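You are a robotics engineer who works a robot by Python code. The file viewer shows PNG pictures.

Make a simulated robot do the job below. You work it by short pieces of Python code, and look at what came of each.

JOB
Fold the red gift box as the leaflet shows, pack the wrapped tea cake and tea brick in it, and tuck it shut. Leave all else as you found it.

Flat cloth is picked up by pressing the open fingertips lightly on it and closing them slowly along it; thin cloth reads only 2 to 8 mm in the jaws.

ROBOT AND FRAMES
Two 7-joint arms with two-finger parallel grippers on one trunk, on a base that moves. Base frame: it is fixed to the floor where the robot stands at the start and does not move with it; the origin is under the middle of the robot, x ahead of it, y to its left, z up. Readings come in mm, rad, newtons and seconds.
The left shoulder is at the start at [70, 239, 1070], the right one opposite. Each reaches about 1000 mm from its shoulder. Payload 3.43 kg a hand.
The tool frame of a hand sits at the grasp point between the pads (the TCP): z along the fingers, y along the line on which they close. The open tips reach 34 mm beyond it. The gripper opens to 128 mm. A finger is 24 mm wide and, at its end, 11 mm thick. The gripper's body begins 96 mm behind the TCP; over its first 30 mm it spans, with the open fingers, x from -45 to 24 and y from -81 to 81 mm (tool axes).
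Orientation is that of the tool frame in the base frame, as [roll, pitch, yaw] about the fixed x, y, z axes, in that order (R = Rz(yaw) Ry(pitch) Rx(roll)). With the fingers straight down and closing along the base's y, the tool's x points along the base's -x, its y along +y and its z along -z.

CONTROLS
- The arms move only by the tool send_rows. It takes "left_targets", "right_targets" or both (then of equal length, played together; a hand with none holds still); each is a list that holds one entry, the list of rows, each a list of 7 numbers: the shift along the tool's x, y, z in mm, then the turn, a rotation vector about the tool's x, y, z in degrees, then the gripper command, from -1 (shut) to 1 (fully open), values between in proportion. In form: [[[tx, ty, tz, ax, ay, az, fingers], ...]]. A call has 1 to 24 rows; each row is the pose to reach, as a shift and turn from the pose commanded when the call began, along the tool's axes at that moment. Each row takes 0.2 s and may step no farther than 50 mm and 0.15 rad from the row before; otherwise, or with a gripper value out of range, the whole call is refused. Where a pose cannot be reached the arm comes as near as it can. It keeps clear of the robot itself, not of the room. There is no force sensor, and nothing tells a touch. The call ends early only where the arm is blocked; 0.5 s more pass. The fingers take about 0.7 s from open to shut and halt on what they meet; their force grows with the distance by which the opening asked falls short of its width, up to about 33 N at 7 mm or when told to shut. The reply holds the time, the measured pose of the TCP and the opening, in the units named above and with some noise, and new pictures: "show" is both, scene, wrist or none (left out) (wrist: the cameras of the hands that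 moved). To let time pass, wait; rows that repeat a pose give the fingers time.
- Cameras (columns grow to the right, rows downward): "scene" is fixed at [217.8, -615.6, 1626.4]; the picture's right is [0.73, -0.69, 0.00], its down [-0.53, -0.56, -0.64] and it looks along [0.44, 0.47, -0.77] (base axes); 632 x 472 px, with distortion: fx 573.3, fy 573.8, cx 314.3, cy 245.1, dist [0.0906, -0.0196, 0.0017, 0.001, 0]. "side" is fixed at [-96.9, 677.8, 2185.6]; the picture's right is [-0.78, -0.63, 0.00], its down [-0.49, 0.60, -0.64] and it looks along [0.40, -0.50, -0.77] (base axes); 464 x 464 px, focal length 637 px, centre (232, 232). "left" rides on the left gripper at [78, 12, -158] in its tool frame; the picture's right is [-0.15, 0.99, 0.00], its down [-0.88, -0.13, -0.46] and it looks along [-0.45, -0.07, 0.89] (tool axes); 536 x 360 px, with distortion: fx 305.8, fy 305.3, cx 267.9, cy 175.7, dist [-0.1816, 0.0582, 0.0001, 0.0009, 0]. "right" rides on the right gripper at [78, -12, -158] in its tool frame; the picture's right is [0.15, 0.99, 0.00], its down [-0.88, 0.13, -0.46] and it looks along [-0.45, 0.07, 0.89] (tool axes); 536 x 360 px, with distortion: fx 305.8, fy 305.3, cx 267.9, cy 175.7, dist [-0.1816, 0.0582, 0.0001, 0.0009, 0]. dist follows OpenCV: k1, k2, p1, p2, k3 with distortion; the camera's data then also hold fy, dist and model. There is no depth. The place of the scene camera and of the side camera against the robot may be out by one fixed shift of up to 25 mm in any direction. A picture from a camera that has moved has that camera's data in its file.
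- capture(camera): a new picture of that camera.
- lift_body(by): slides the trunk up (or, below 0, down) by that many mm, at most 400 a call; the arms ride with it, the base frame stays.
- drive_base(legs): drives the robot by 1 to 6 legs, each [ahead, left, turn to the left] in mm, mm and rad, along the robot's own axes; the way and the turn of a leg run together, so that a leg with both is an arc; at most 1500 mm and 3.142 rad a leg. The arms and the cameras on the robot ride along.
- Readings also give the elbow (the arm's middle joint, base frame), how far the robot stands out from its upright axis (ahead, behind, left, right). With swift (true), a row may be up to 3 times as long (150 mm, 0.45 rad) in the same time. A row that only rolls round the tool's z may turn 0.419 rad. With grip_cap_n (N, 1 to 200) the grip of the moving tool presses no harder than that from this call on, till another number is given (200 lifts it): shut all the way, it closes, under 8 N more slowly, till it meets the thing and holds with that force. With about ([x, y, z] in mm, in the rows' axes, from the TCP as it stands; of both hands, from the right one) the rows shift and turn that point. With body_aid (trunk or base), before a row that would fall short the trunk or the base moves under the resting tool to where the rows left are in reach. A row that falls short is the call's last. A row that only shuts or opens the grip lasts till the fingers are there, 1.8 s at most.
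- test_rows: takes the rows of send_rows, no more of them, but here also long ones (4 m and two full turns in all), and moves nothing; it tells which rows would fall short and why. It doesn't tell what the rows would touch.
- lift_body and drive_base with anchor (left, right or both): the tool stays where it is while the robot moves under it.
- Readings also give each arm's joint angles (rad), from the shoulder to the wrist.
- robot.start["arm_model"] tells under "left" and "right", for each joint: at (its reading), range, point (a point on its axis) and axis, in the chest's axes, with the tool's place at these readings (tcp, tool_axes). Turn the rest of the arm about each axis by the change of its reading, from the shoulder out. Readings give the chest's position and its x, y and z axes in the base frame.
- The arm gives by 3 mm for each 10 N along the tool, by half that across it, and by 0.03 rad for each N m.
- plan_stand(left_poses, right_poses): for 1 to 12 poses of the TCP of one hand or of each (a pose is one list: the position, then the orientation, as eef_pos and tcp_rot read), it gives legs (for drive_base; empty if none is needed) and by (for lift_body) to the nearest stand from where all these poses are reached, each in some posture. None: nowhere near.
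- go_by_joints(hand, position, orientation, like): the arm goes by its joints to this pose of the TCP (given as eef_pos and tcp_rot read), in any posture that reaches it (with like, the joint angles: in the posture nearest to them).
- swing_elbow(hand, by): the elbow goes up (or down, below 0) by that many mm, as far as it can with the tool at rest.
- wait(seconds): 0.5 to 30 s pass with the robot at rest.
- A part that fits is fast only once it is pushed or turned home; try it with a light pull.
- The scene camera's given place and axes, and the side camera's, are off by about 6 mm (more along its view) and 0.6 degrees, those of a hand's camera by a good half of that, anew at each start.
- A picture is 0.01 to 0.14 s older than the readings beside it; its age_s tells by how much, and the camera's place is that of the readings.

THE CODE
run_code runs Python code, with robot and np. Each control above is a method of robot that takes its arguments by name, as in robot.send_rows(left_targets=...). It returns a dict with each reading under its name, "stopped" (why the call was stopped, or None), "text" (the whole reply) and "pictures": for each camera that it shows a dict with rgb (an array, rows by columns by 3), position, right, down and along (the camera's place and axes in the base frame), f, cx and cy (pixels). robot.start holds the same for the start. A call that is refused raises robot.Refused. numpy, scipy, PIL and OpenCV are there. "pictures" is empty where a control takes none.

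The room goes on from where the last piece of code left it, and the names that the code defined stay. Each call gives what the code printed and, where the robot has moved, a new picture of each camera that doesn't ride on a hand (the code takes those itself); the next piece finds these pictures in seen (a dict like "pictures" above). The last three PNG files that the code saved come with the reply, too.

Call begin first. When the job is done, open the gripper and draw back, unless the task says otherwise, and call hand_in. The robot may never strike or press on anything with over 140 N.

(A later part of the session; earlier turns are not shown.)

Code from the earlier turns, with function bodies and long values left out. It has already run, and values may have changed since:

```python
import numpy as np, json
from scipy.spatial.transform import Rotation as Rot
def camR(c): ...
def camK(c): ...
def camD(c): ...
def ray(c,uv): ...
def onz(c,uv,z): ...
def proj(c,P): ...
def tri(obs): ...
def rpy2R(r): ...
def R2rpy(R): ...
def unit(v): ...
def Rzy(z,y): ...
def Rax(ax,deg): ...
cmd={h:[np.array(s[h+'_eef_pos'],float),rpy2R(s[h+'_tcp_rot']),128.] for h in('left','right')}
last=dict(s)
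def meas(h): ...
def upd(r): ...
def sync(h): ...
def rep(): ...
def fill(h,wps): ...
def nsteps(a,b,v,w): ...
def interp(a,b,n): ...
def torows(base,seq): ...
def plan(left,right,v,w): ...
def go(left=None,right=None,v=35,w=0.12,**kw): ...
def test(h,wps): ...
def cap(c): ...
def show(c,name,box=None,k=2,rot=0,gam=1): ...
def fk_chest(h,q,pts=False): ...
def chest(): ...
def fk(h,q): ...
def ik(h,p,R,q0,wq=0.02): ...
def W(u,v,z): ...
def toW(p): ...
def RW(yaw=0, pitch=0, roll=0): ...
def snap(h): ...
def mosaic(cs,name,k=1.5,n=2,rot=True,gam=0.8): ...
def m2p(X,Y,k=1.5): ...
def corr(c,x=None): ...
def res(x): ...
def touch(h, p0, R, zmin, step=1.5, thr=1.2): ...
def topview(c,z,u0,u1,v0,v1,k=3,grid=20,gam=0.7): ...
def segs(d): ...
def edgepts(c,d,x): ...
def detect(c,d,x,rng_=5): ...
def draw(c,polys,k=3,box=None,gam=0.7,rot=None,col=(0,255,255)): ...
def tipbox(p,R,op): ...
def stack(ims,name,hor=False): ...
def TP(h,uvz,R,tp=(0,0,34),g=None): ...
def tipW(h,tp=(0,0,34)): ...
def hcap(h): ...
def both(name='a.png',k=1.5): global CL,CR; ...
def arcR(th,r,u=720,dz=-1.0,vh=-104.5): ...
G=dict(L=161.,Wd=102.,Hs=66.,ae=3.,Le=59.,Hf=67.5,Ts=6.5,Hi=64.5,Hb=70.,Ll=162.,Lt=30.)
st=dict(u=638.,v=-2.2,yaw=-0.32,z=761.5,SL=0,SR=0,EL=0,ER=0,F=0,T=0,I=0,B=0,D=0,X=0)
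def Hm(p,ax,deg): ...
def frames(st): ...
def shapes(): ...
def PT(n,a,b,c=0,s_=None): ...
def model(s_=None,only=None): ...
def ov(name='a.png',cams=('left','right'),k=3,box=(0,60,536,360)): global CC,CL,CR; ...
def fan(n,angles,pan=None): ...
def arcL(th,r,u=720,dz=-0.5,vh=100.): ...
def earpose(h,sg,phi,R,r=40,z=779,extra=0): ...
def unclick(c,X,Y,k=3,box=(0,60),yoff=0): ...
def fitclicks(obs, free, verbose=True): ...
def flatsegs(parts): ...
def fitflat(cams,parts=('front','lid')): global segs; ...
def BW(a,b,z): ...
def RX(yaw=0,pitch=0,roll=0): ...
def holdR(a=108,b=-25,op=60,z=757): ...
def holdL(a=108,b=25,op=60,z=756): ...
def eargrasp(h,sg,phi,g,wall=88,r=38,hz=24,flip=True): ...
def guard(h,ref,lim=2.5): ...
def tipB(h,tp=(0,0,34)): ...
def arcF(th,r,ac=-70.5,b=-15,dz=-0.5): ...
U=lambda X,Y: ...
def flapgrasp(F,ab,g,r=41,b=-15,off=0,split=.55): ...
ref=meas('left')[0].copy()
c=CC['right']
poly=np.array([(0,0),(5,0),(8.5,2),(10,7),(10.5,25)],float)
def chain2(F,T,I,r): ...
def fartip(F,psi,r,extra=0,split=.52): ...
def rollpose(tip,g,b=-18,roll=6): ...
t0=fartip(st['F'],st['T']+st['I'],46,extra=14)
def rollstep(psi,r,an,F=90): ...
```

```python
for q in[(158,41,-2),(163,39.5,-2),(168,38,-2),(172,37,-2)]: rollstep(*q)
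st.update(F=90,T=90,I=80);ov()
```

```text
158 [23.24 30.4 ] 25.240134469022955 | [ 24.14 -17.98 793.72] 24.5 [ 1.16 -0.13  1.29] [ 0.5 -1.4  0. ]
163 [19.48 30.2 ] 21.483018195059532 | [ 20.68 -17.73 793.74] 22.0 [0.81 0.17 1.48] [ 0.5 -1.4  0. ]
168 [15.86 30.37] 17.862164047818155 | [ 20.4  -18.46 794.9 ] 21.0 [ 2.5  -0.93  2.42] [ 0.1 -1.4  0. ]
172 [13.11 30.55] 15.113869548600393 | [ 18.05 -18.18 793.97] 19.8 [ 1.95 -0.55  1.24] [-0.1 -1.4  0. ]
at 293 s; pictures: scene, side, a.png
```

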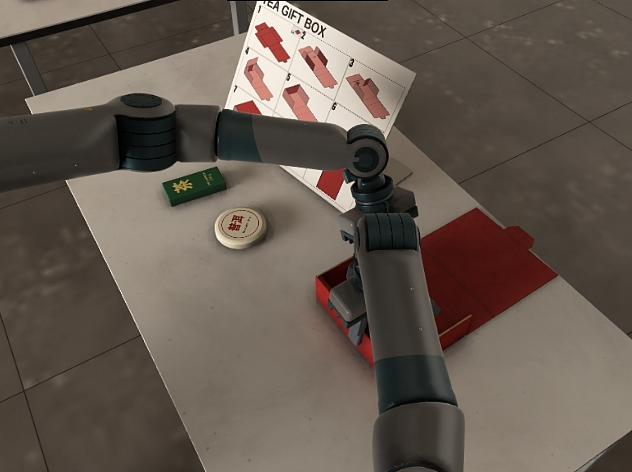

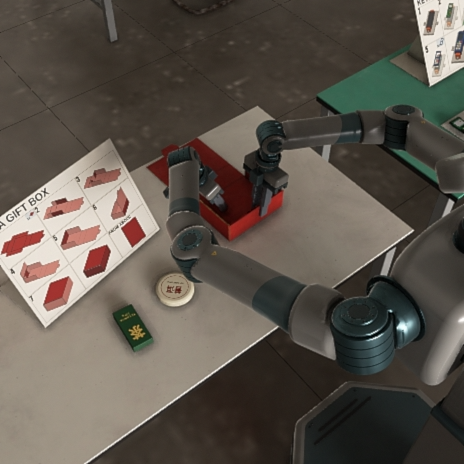

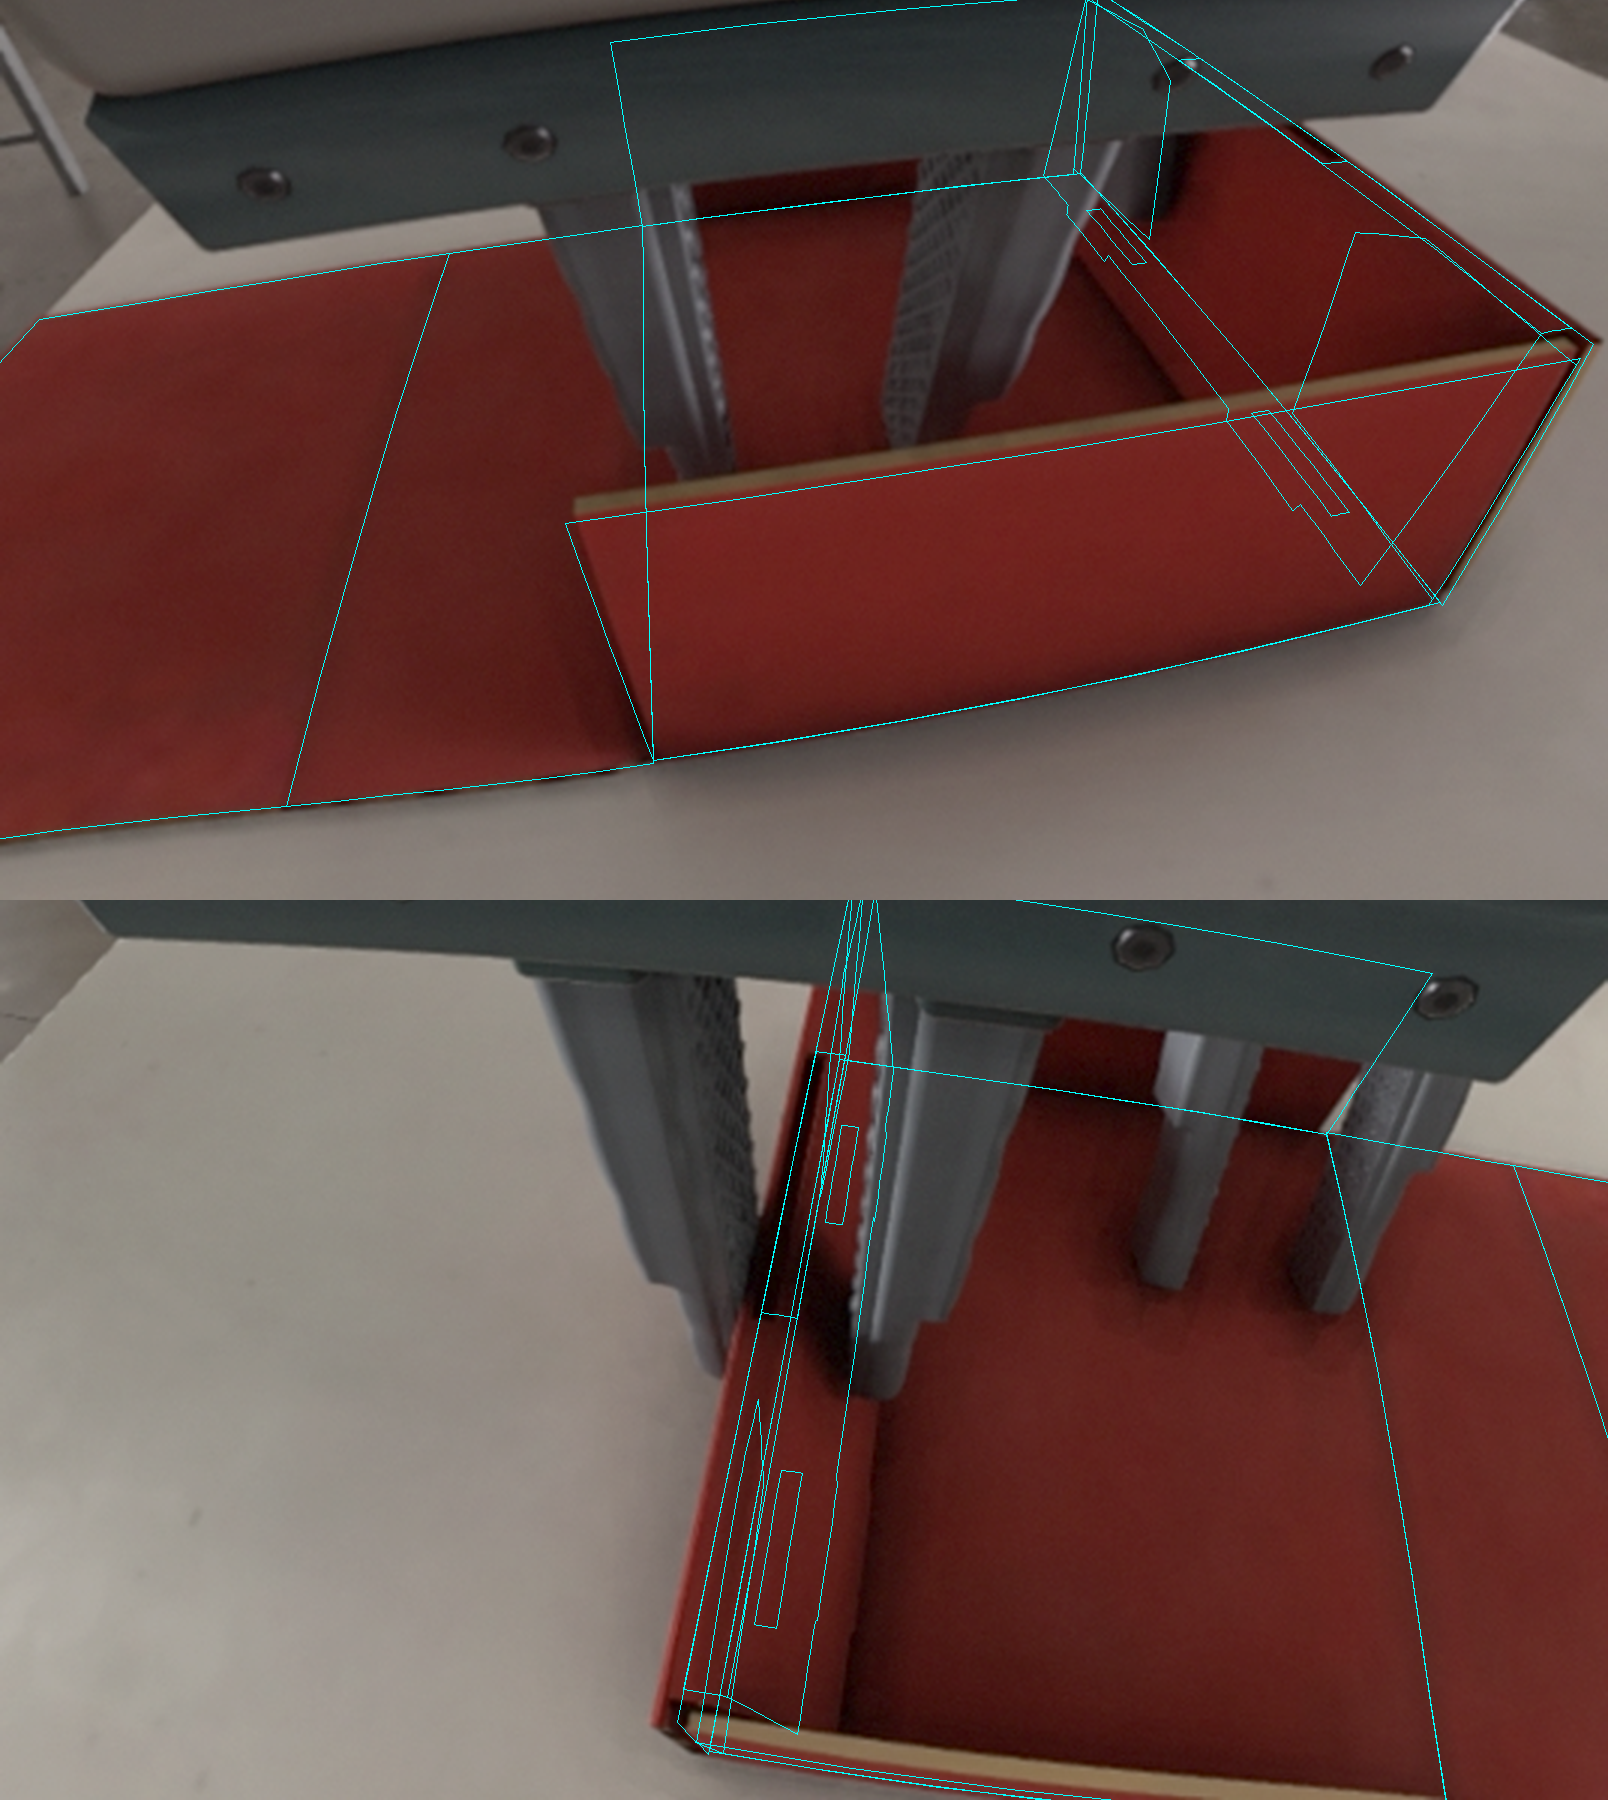

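```python
def pinchpose(an,z,g,pitch,b=-18,roll=6): return TP('right',BW(an,b,z),RX(90,pitch,0) if roll==0 else Rax(RX(0)[:,0],-roll)@RX(90,pitch,0),(0,g/2,34),g)
print(np.degrees(Rot.from_matrix(pinchpose(-2,792.5,15.1,0)[1]@cmd['right'][1].T).magnitude()),pinchpose(-2,792.5,15.1,0)[0]-cmd['right'][0])
for pt in(2,4,6,8):
    go(right=[pinchpose(-2,793,15.1,pt)]);print(pt,last['right_opening'],meas('right')[0]-cmd['right'][0],meas('left')[0]-ref)
ov()
```

```text
9.682984405523076e-16 [-0.01  0.   -0.05]
2 19.2 [1.24 0.68 1.24] [-2.  -0.6 -0.7]
4 19.4 [ 1.12 -0.4   1.24] [-2.4 -0.7 -0.6]
6 19.1 [ 0.22 -0.58  1.79] [-2.4 -0.7 -0.7]
8 19.0 [0.31 0.74 0.77] [-2.4 -0.7 -0.7]
at 295 s; pictures: scene, side, a.png
```

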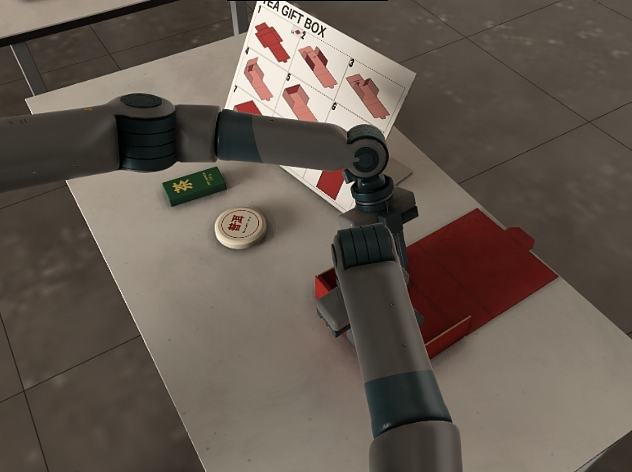

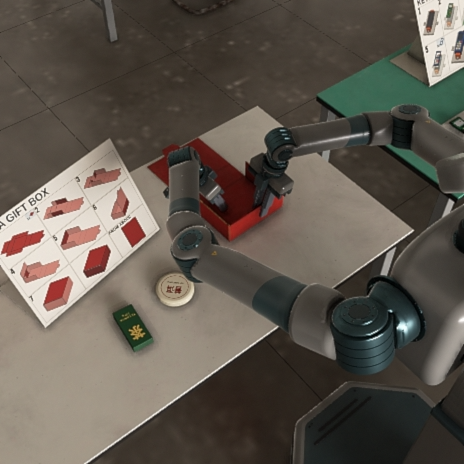

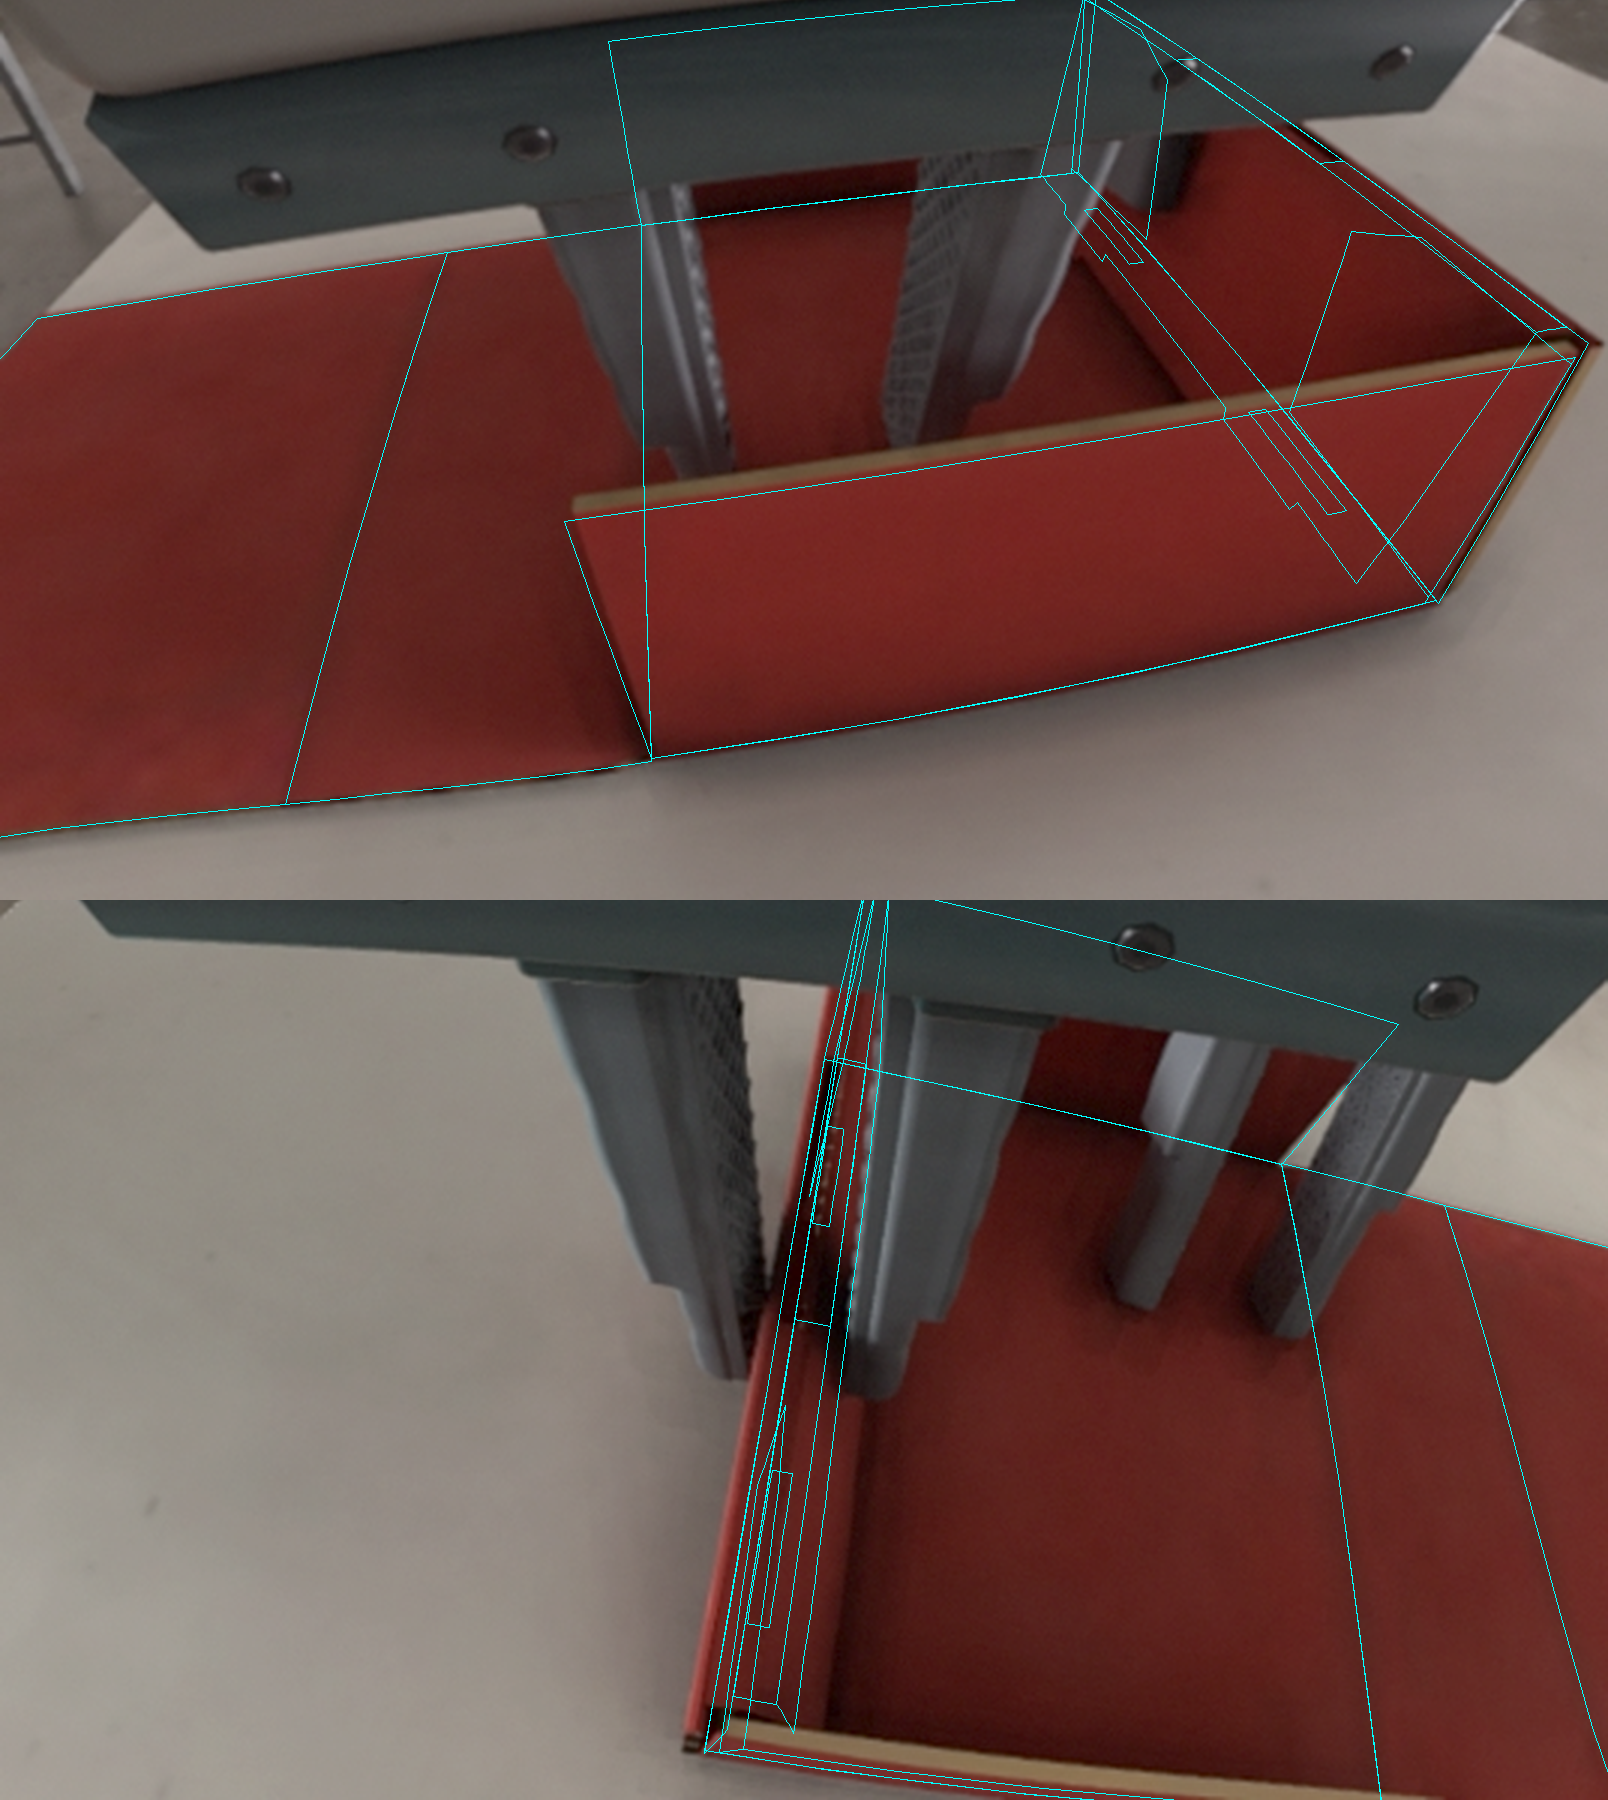

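```python
def avgcap(h,n=4):
    c=hcap(h);c['rgb']=np.mean([c['rgb']]+[cap(h)['rgb'] for i in range(n-1)],0).round().astype(np.uint8);return c
a1=avgcap('right');a2=avgcap('left');a3=avgcap('side')
stack([draw(a1,[],k=9,box=(215,220,315,360),gam=.5),draw(a2,[],k=9,box=(440,100,536,240),gam=.5)],'a.png',hor=True)
draw(a2,[],k=8,box=(330,90,450,220),gam=.45).save('b.png')
draw(a3,[],k=10,box=(195,165,300,250),gam=.6).save('c.png')
```

```text
at 295 s; pictures: a.png, b.png, c.png
```

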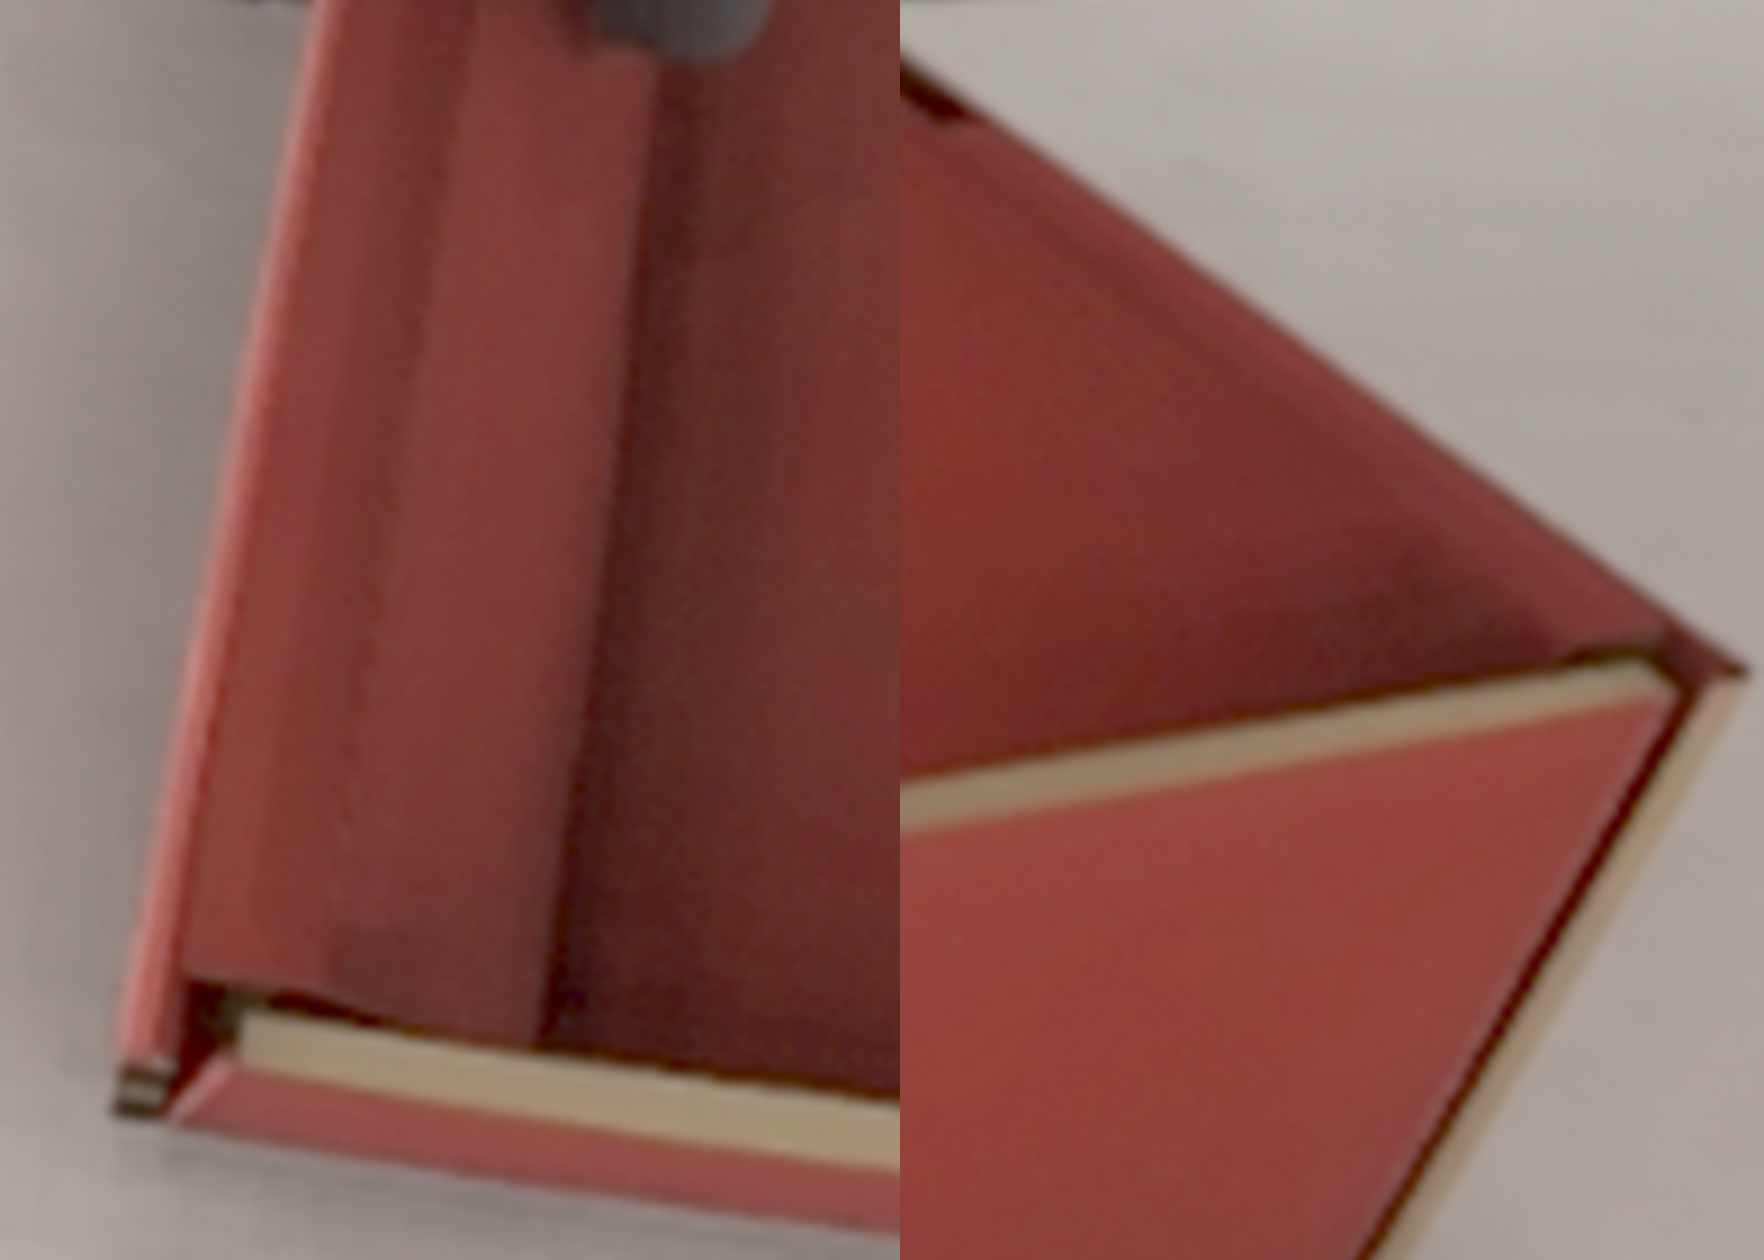

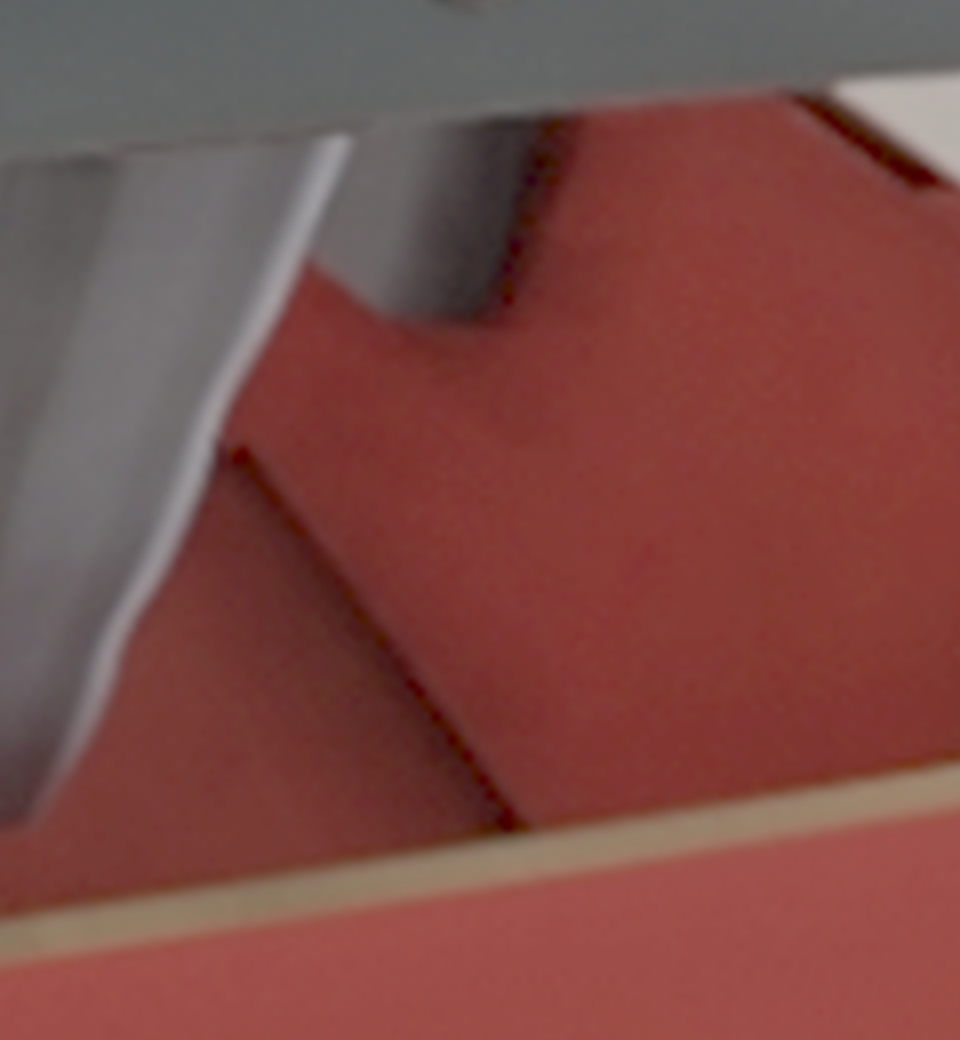

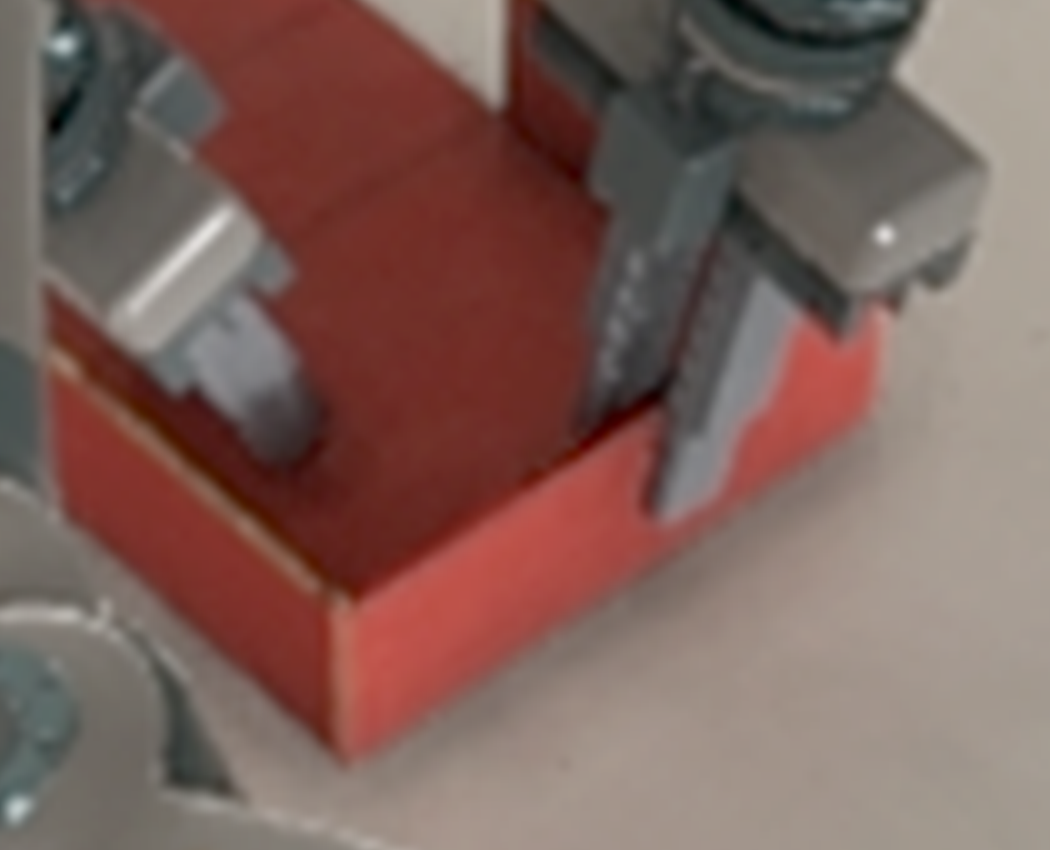

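```python
def boxray(c,uv):
    o,d=ray(corr(c),uv);M=frames(st)['base'];return M[:3,:3].T@(o-M[:3,3]),M[:3,:3].T@d
def az(obs):
    A=[];b=[]
    for c,uv in obs:
        o,d=boxray(c,uv);n=unit([d[2],0,-d[0]]);A.append([n[0],n[2]]);b.append(n@o)
    return np.linalg.lstsq(np.array(A),np.array(b),rcond=None)[0]
uR=lambda X,Y:unclick(a1,X,Y,k=9,box=(215,220));uL=lambda X,Y:unclick(a2,X,Y,k=8,box=(330,90));uL2=lambda X,Y:unclick(a2,X-900,Y,k=9,box=(440,100))
print('tab edge',az([(a1,uR(610,450)),(a2,uL(390,650))]))
print('wall top',az([(a1,uR(135,1000)),(a2,uL2(1740,665))]))
print('I crease',az([(a1,uR(290,800)),(a2,uL2(1300,430))]))
for c,uv in[(a2,uL(240,455)),(a1,uR(610,450))]:
    o,d=boxray(c,uv);print(o,[o+d*(z-o[2])/d[2] for z in(2,5,8)])
```

```text
tab edge [24.53  1.3 ]
wall top [-5.61 65.56]
I crease [ 0.38 64.04]
[137.7  190.37 152.86] [array([ 25.51, -39.03,   2.  ]), array([ 27.74, -34.47,   5.  ]), array([ 29.97, -29.91,   8.  ])]
[  -8.53 -114.55  209.34] [array([ 24.42, -49.2 ,   2.  ]), array([ 23.94, -50.15,   5.  ]), array([ 23.46, -51.09,   8.  ])]
at 295 s; pictures: none, as the robot has not moved
```

```python
go(right=[pinchpose(-2,793,21,4),pinchpose(-2,793,21,0)]);print(last['right_opening'],meas('left')[0]-ref)
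for z_,g in((787,24.5),(781,27.6),(775,30.7),(769.5,33.8)):
    go(right=[pinchpose(-2.5,z_,g,0)]);print(z_,g,last['right_opening'],meas('right')[0]-cmd['right'][0],meas('left')[0]-ref)
for g in(30,26.5,23,19.5):
    go(right=[pinchpose(-2,769.5,g,0)]);print(g,last['right_opening'],meas('right')[0]-cmd['right'][0],meas('left')[0]-ref)
ov()
```

```text
21.7 [-2.3 -0.7 -0.7]
787 24.5 24.7 [ 0.41 -0.17  1.79] [-2.3 -0.7 -0.7]
781 27.6 27.5 [-0.51  0.08  0.59] [-2.1 -0.6 -0.7]
775 30.7 30.9 [-0.14  0.33  2.49] [-2.1 -0.6 -0.7]
769.5 33.8 31.5 [-0.47  0.59  2.09] [-1.9 -0.6 -0.6]
30 30.2 [-0.09  0.06 -0.31] [-1.3 -1.1  0.8]
26.5 41.7 [ 0.13 -0.03  0.09] [-1.3 -1.   0.7]
23 24.6 [ 1.76 -1.21  0.59] [-1.4 -0.9  0.7]
19.5 22.8 [0.59 0.2  1.19] [-1.8 -0.8  0.8]
at 305 s; pictures: scene, side, a.png
```

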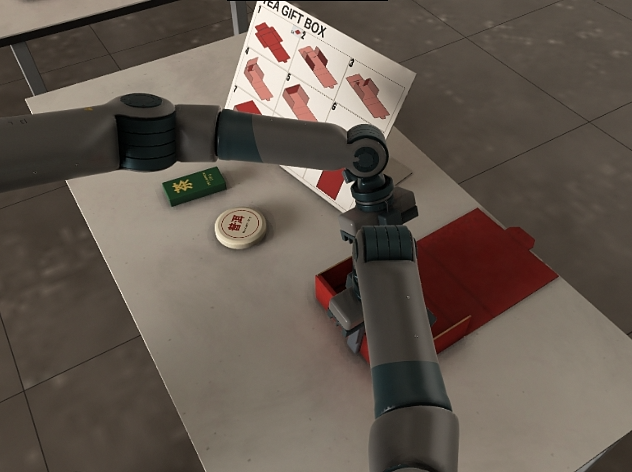

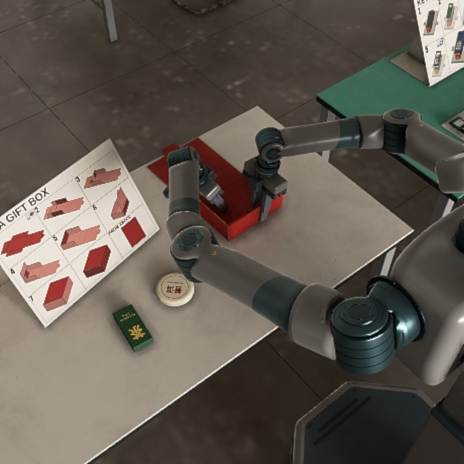

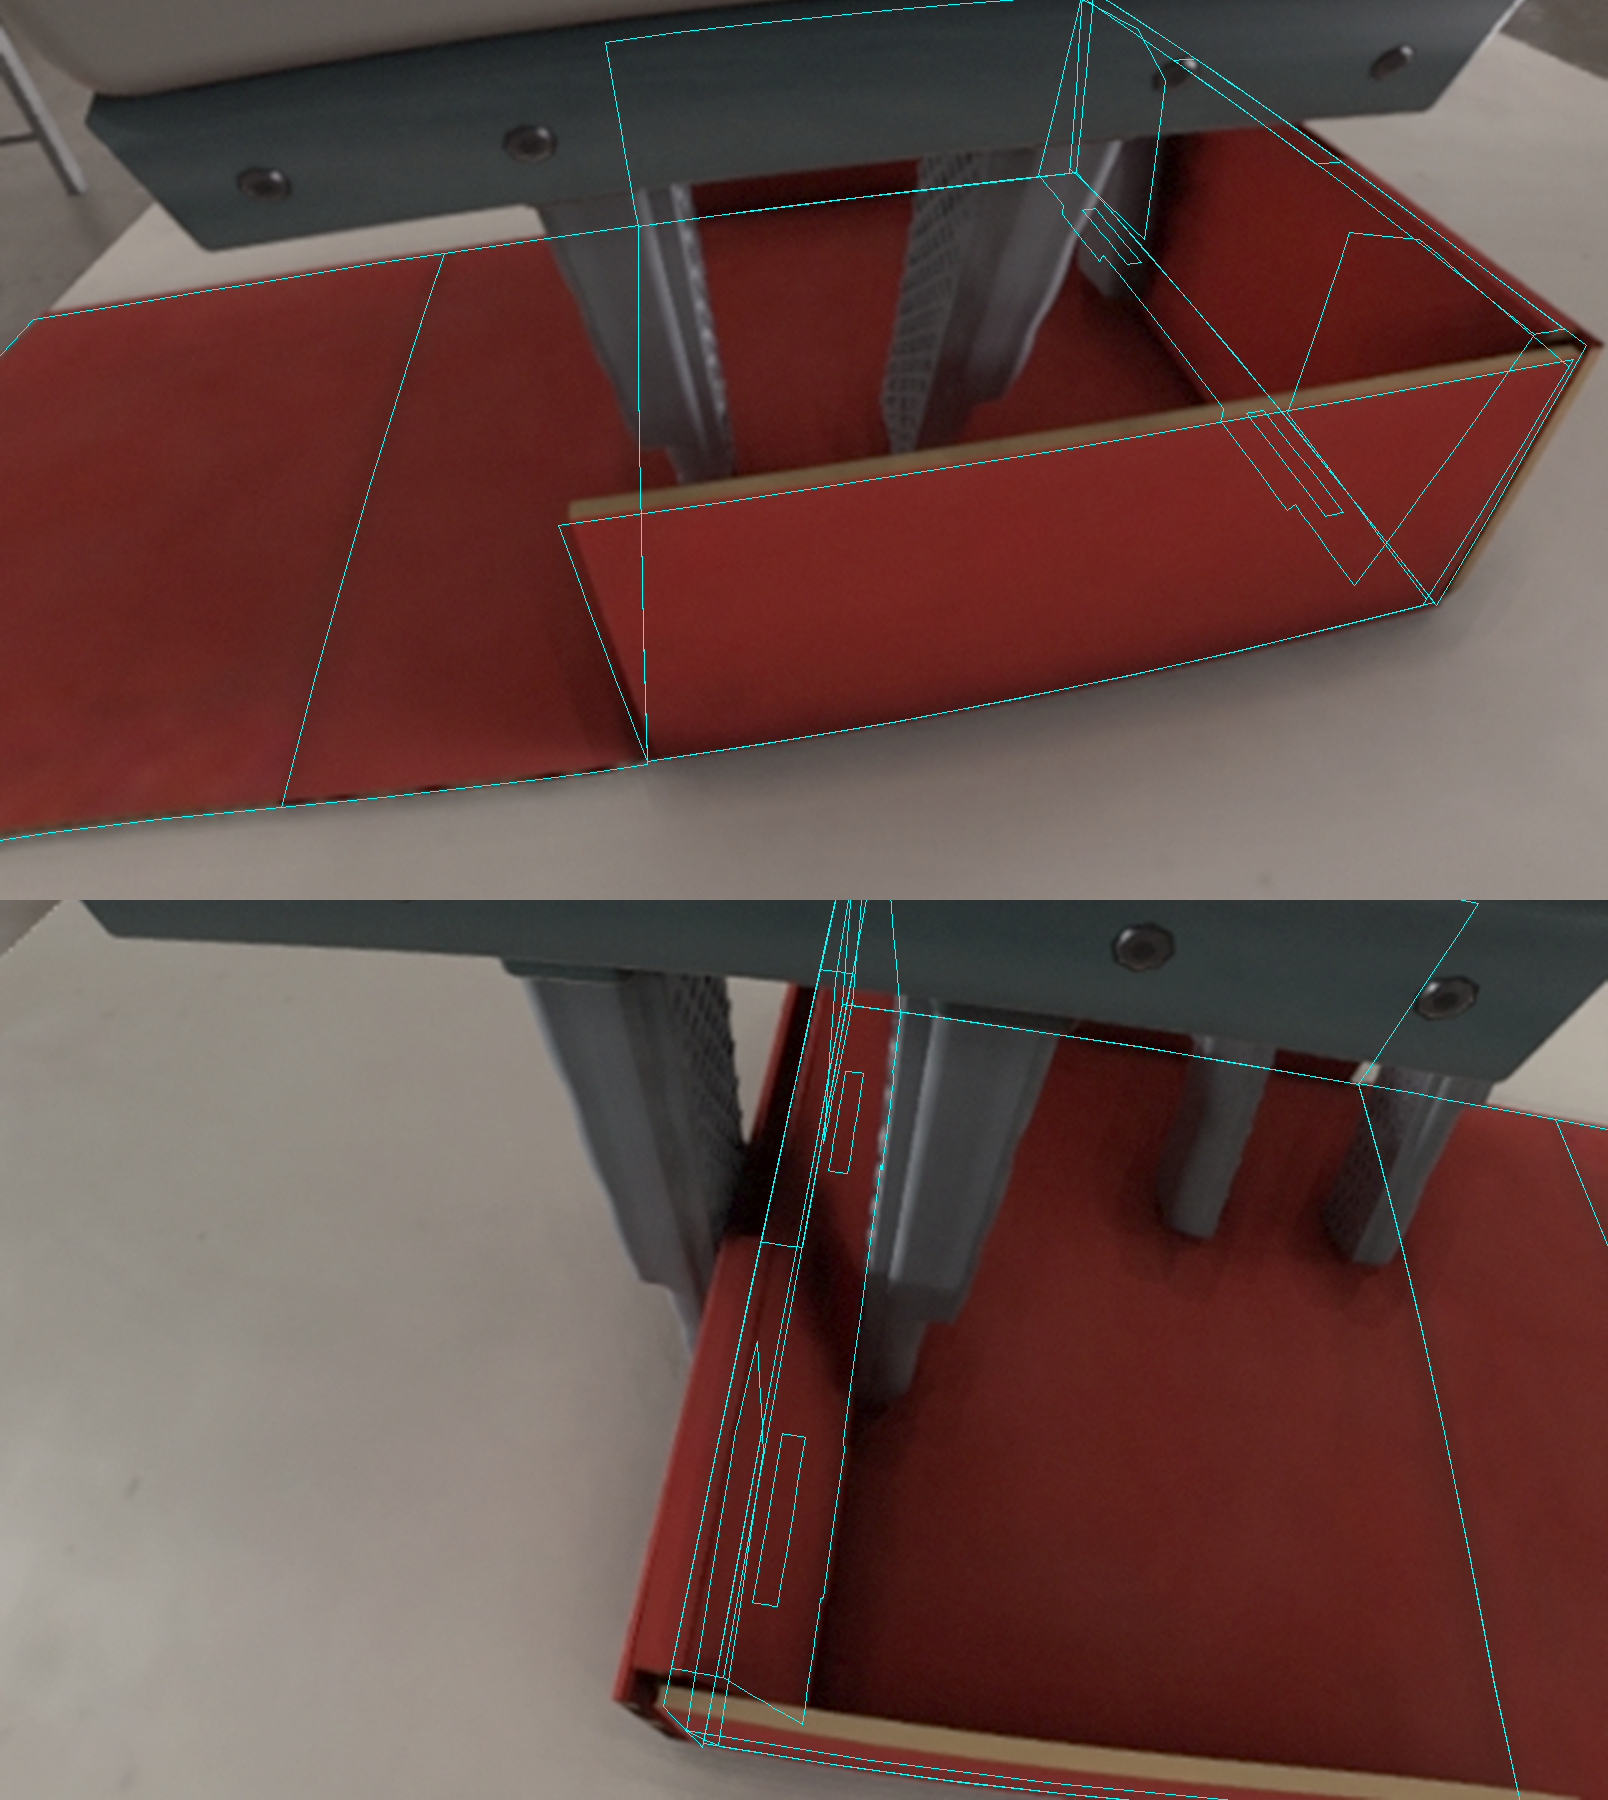

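```python
for g,an in((15.5,-3),(11.5,-3)):
    go(right=[pinchpose(an,770,g,0)]);upd(robot.wait(seconds=0.5));print(g,last['right_opening'],meas('right')[0]-cmd['right'][0],meas('left')[0]-ref)
both(k=3);stack([draw(c,[],box=(0,60,536,360)) for c in(CL,CR)],'a.png')
```

```text
15.5 18.7 [1.15 0.42 0.99] [-1.7 -0.5 -0.8]
11.5 13.7 [ 0.72 -0.61  0.49] [-1.7 -0.7 -0.8]
at 307 s; pictures: scene, side, a.png
```

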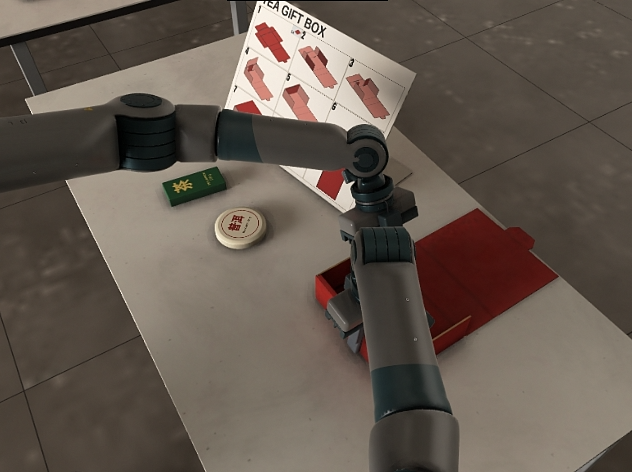

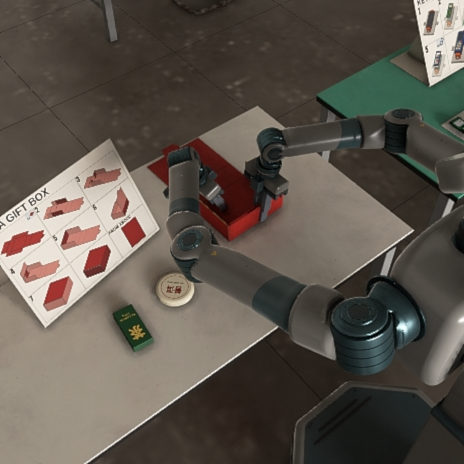

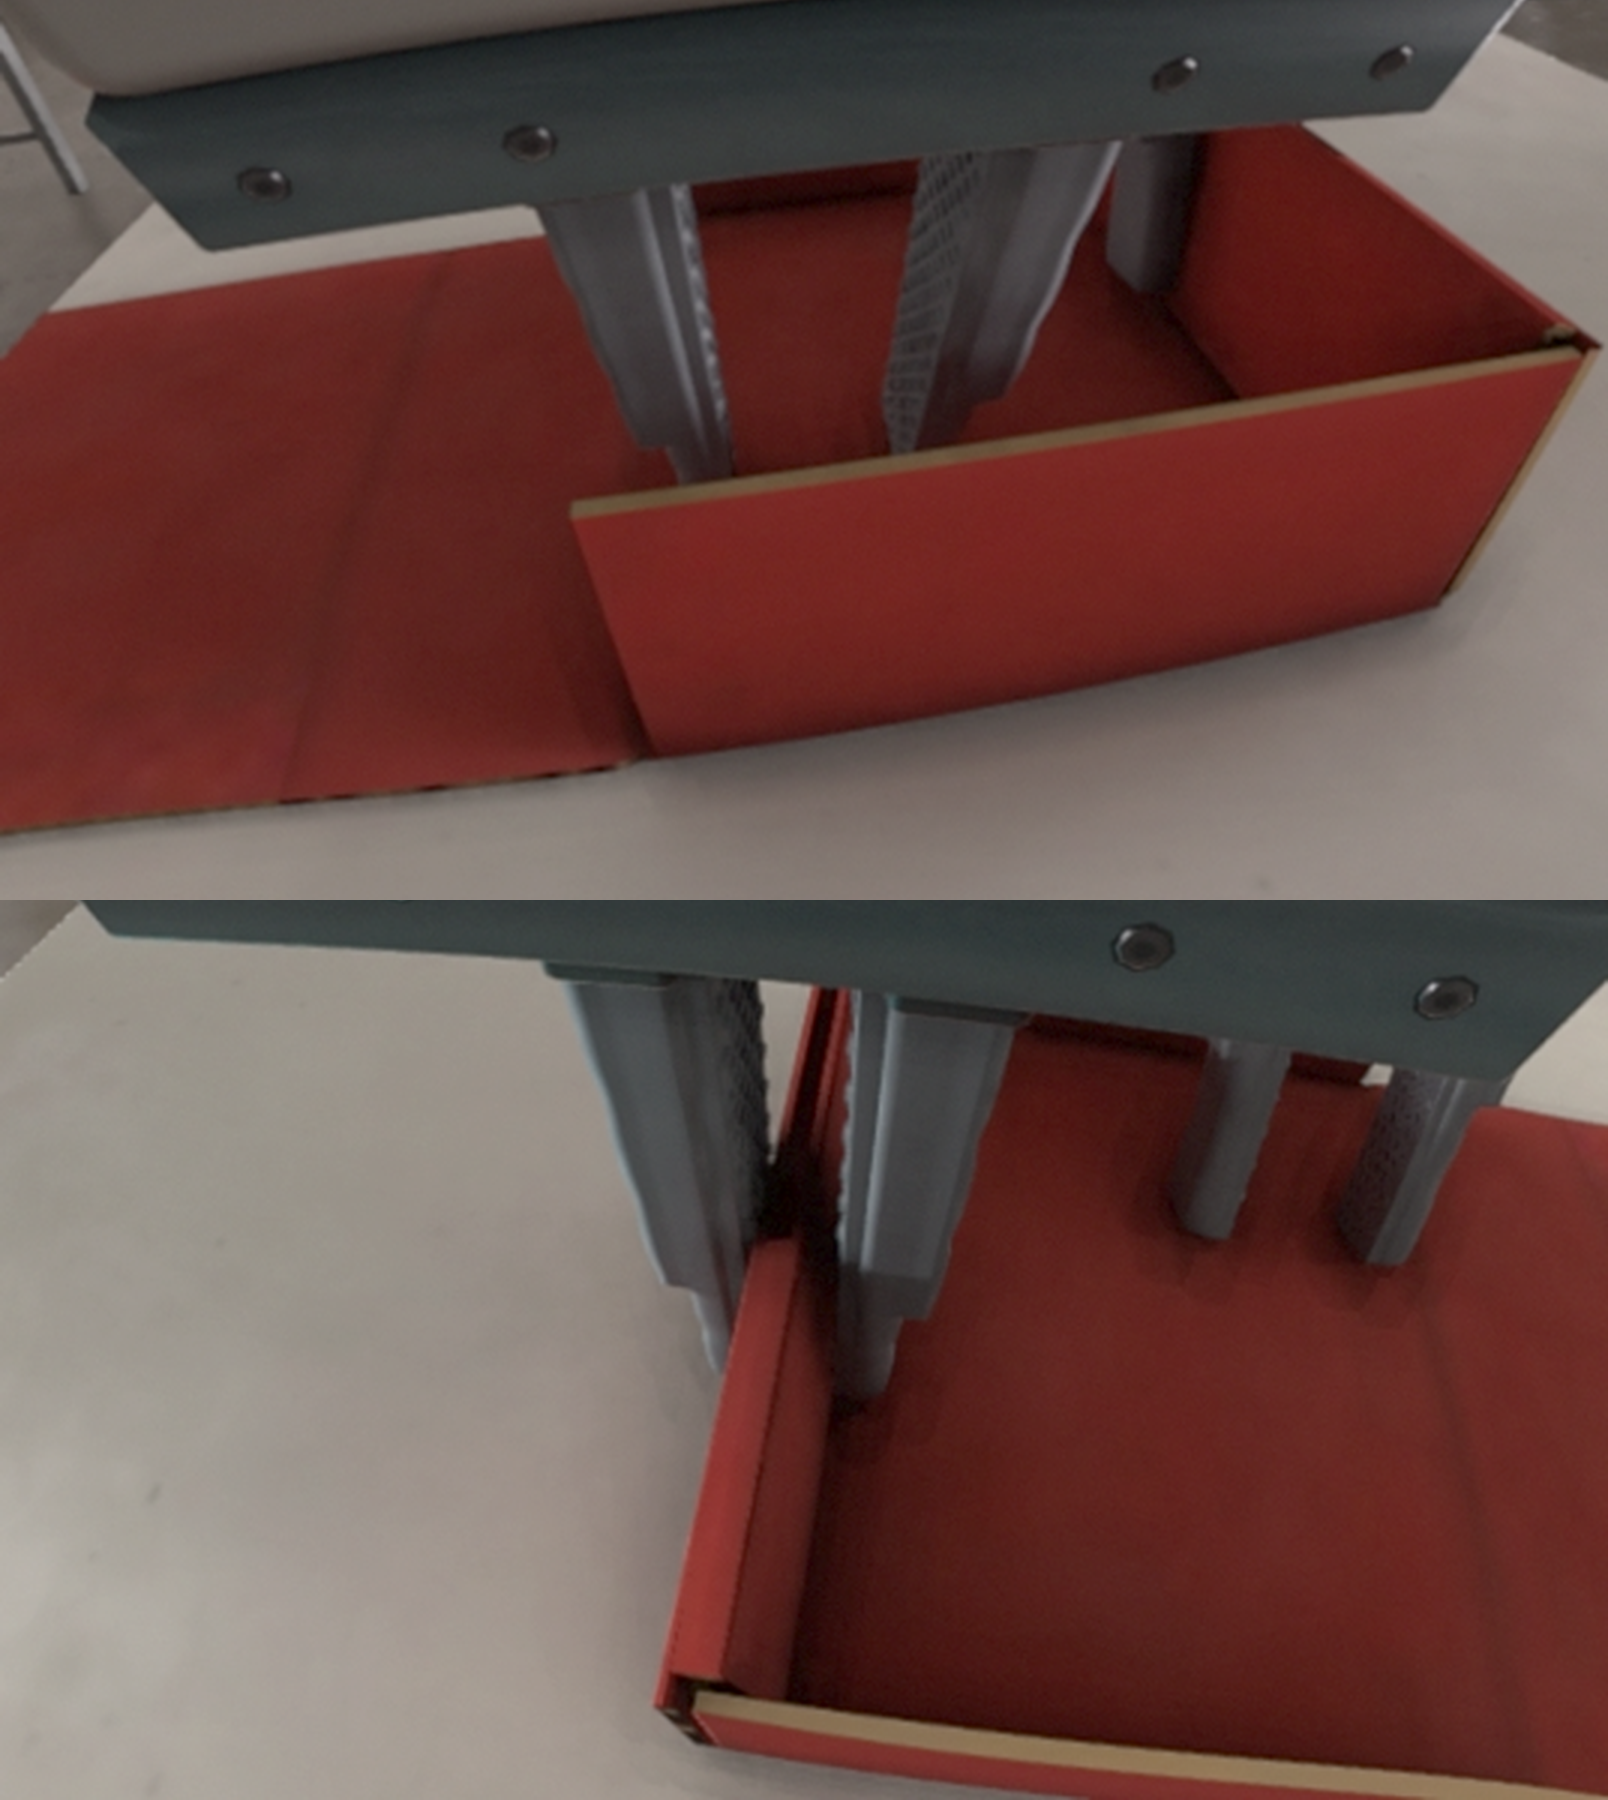

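```python
go(right=[pinchpose(-3,770,7.5,0)]);upd(robot.wait(seconds=1));print(last['right_opening'],meas('right')[0]-cmd['right'][0],meas('left')[0]-ref)
a1=avgcap('right');a2=avgcap('left')
stack([draw(a1,[],k=7,box=(205,140,315,360),gam=.5),draw(a2,[],k=7,box=(366,80,536,300),gam=.5)],'a.png',hor=True)
```

```text
9.2 [ 0.39 -0.23  1.09] [-1.7 -0.8 -0.8]
at 309 s; pictures: scene, side, a.png
```

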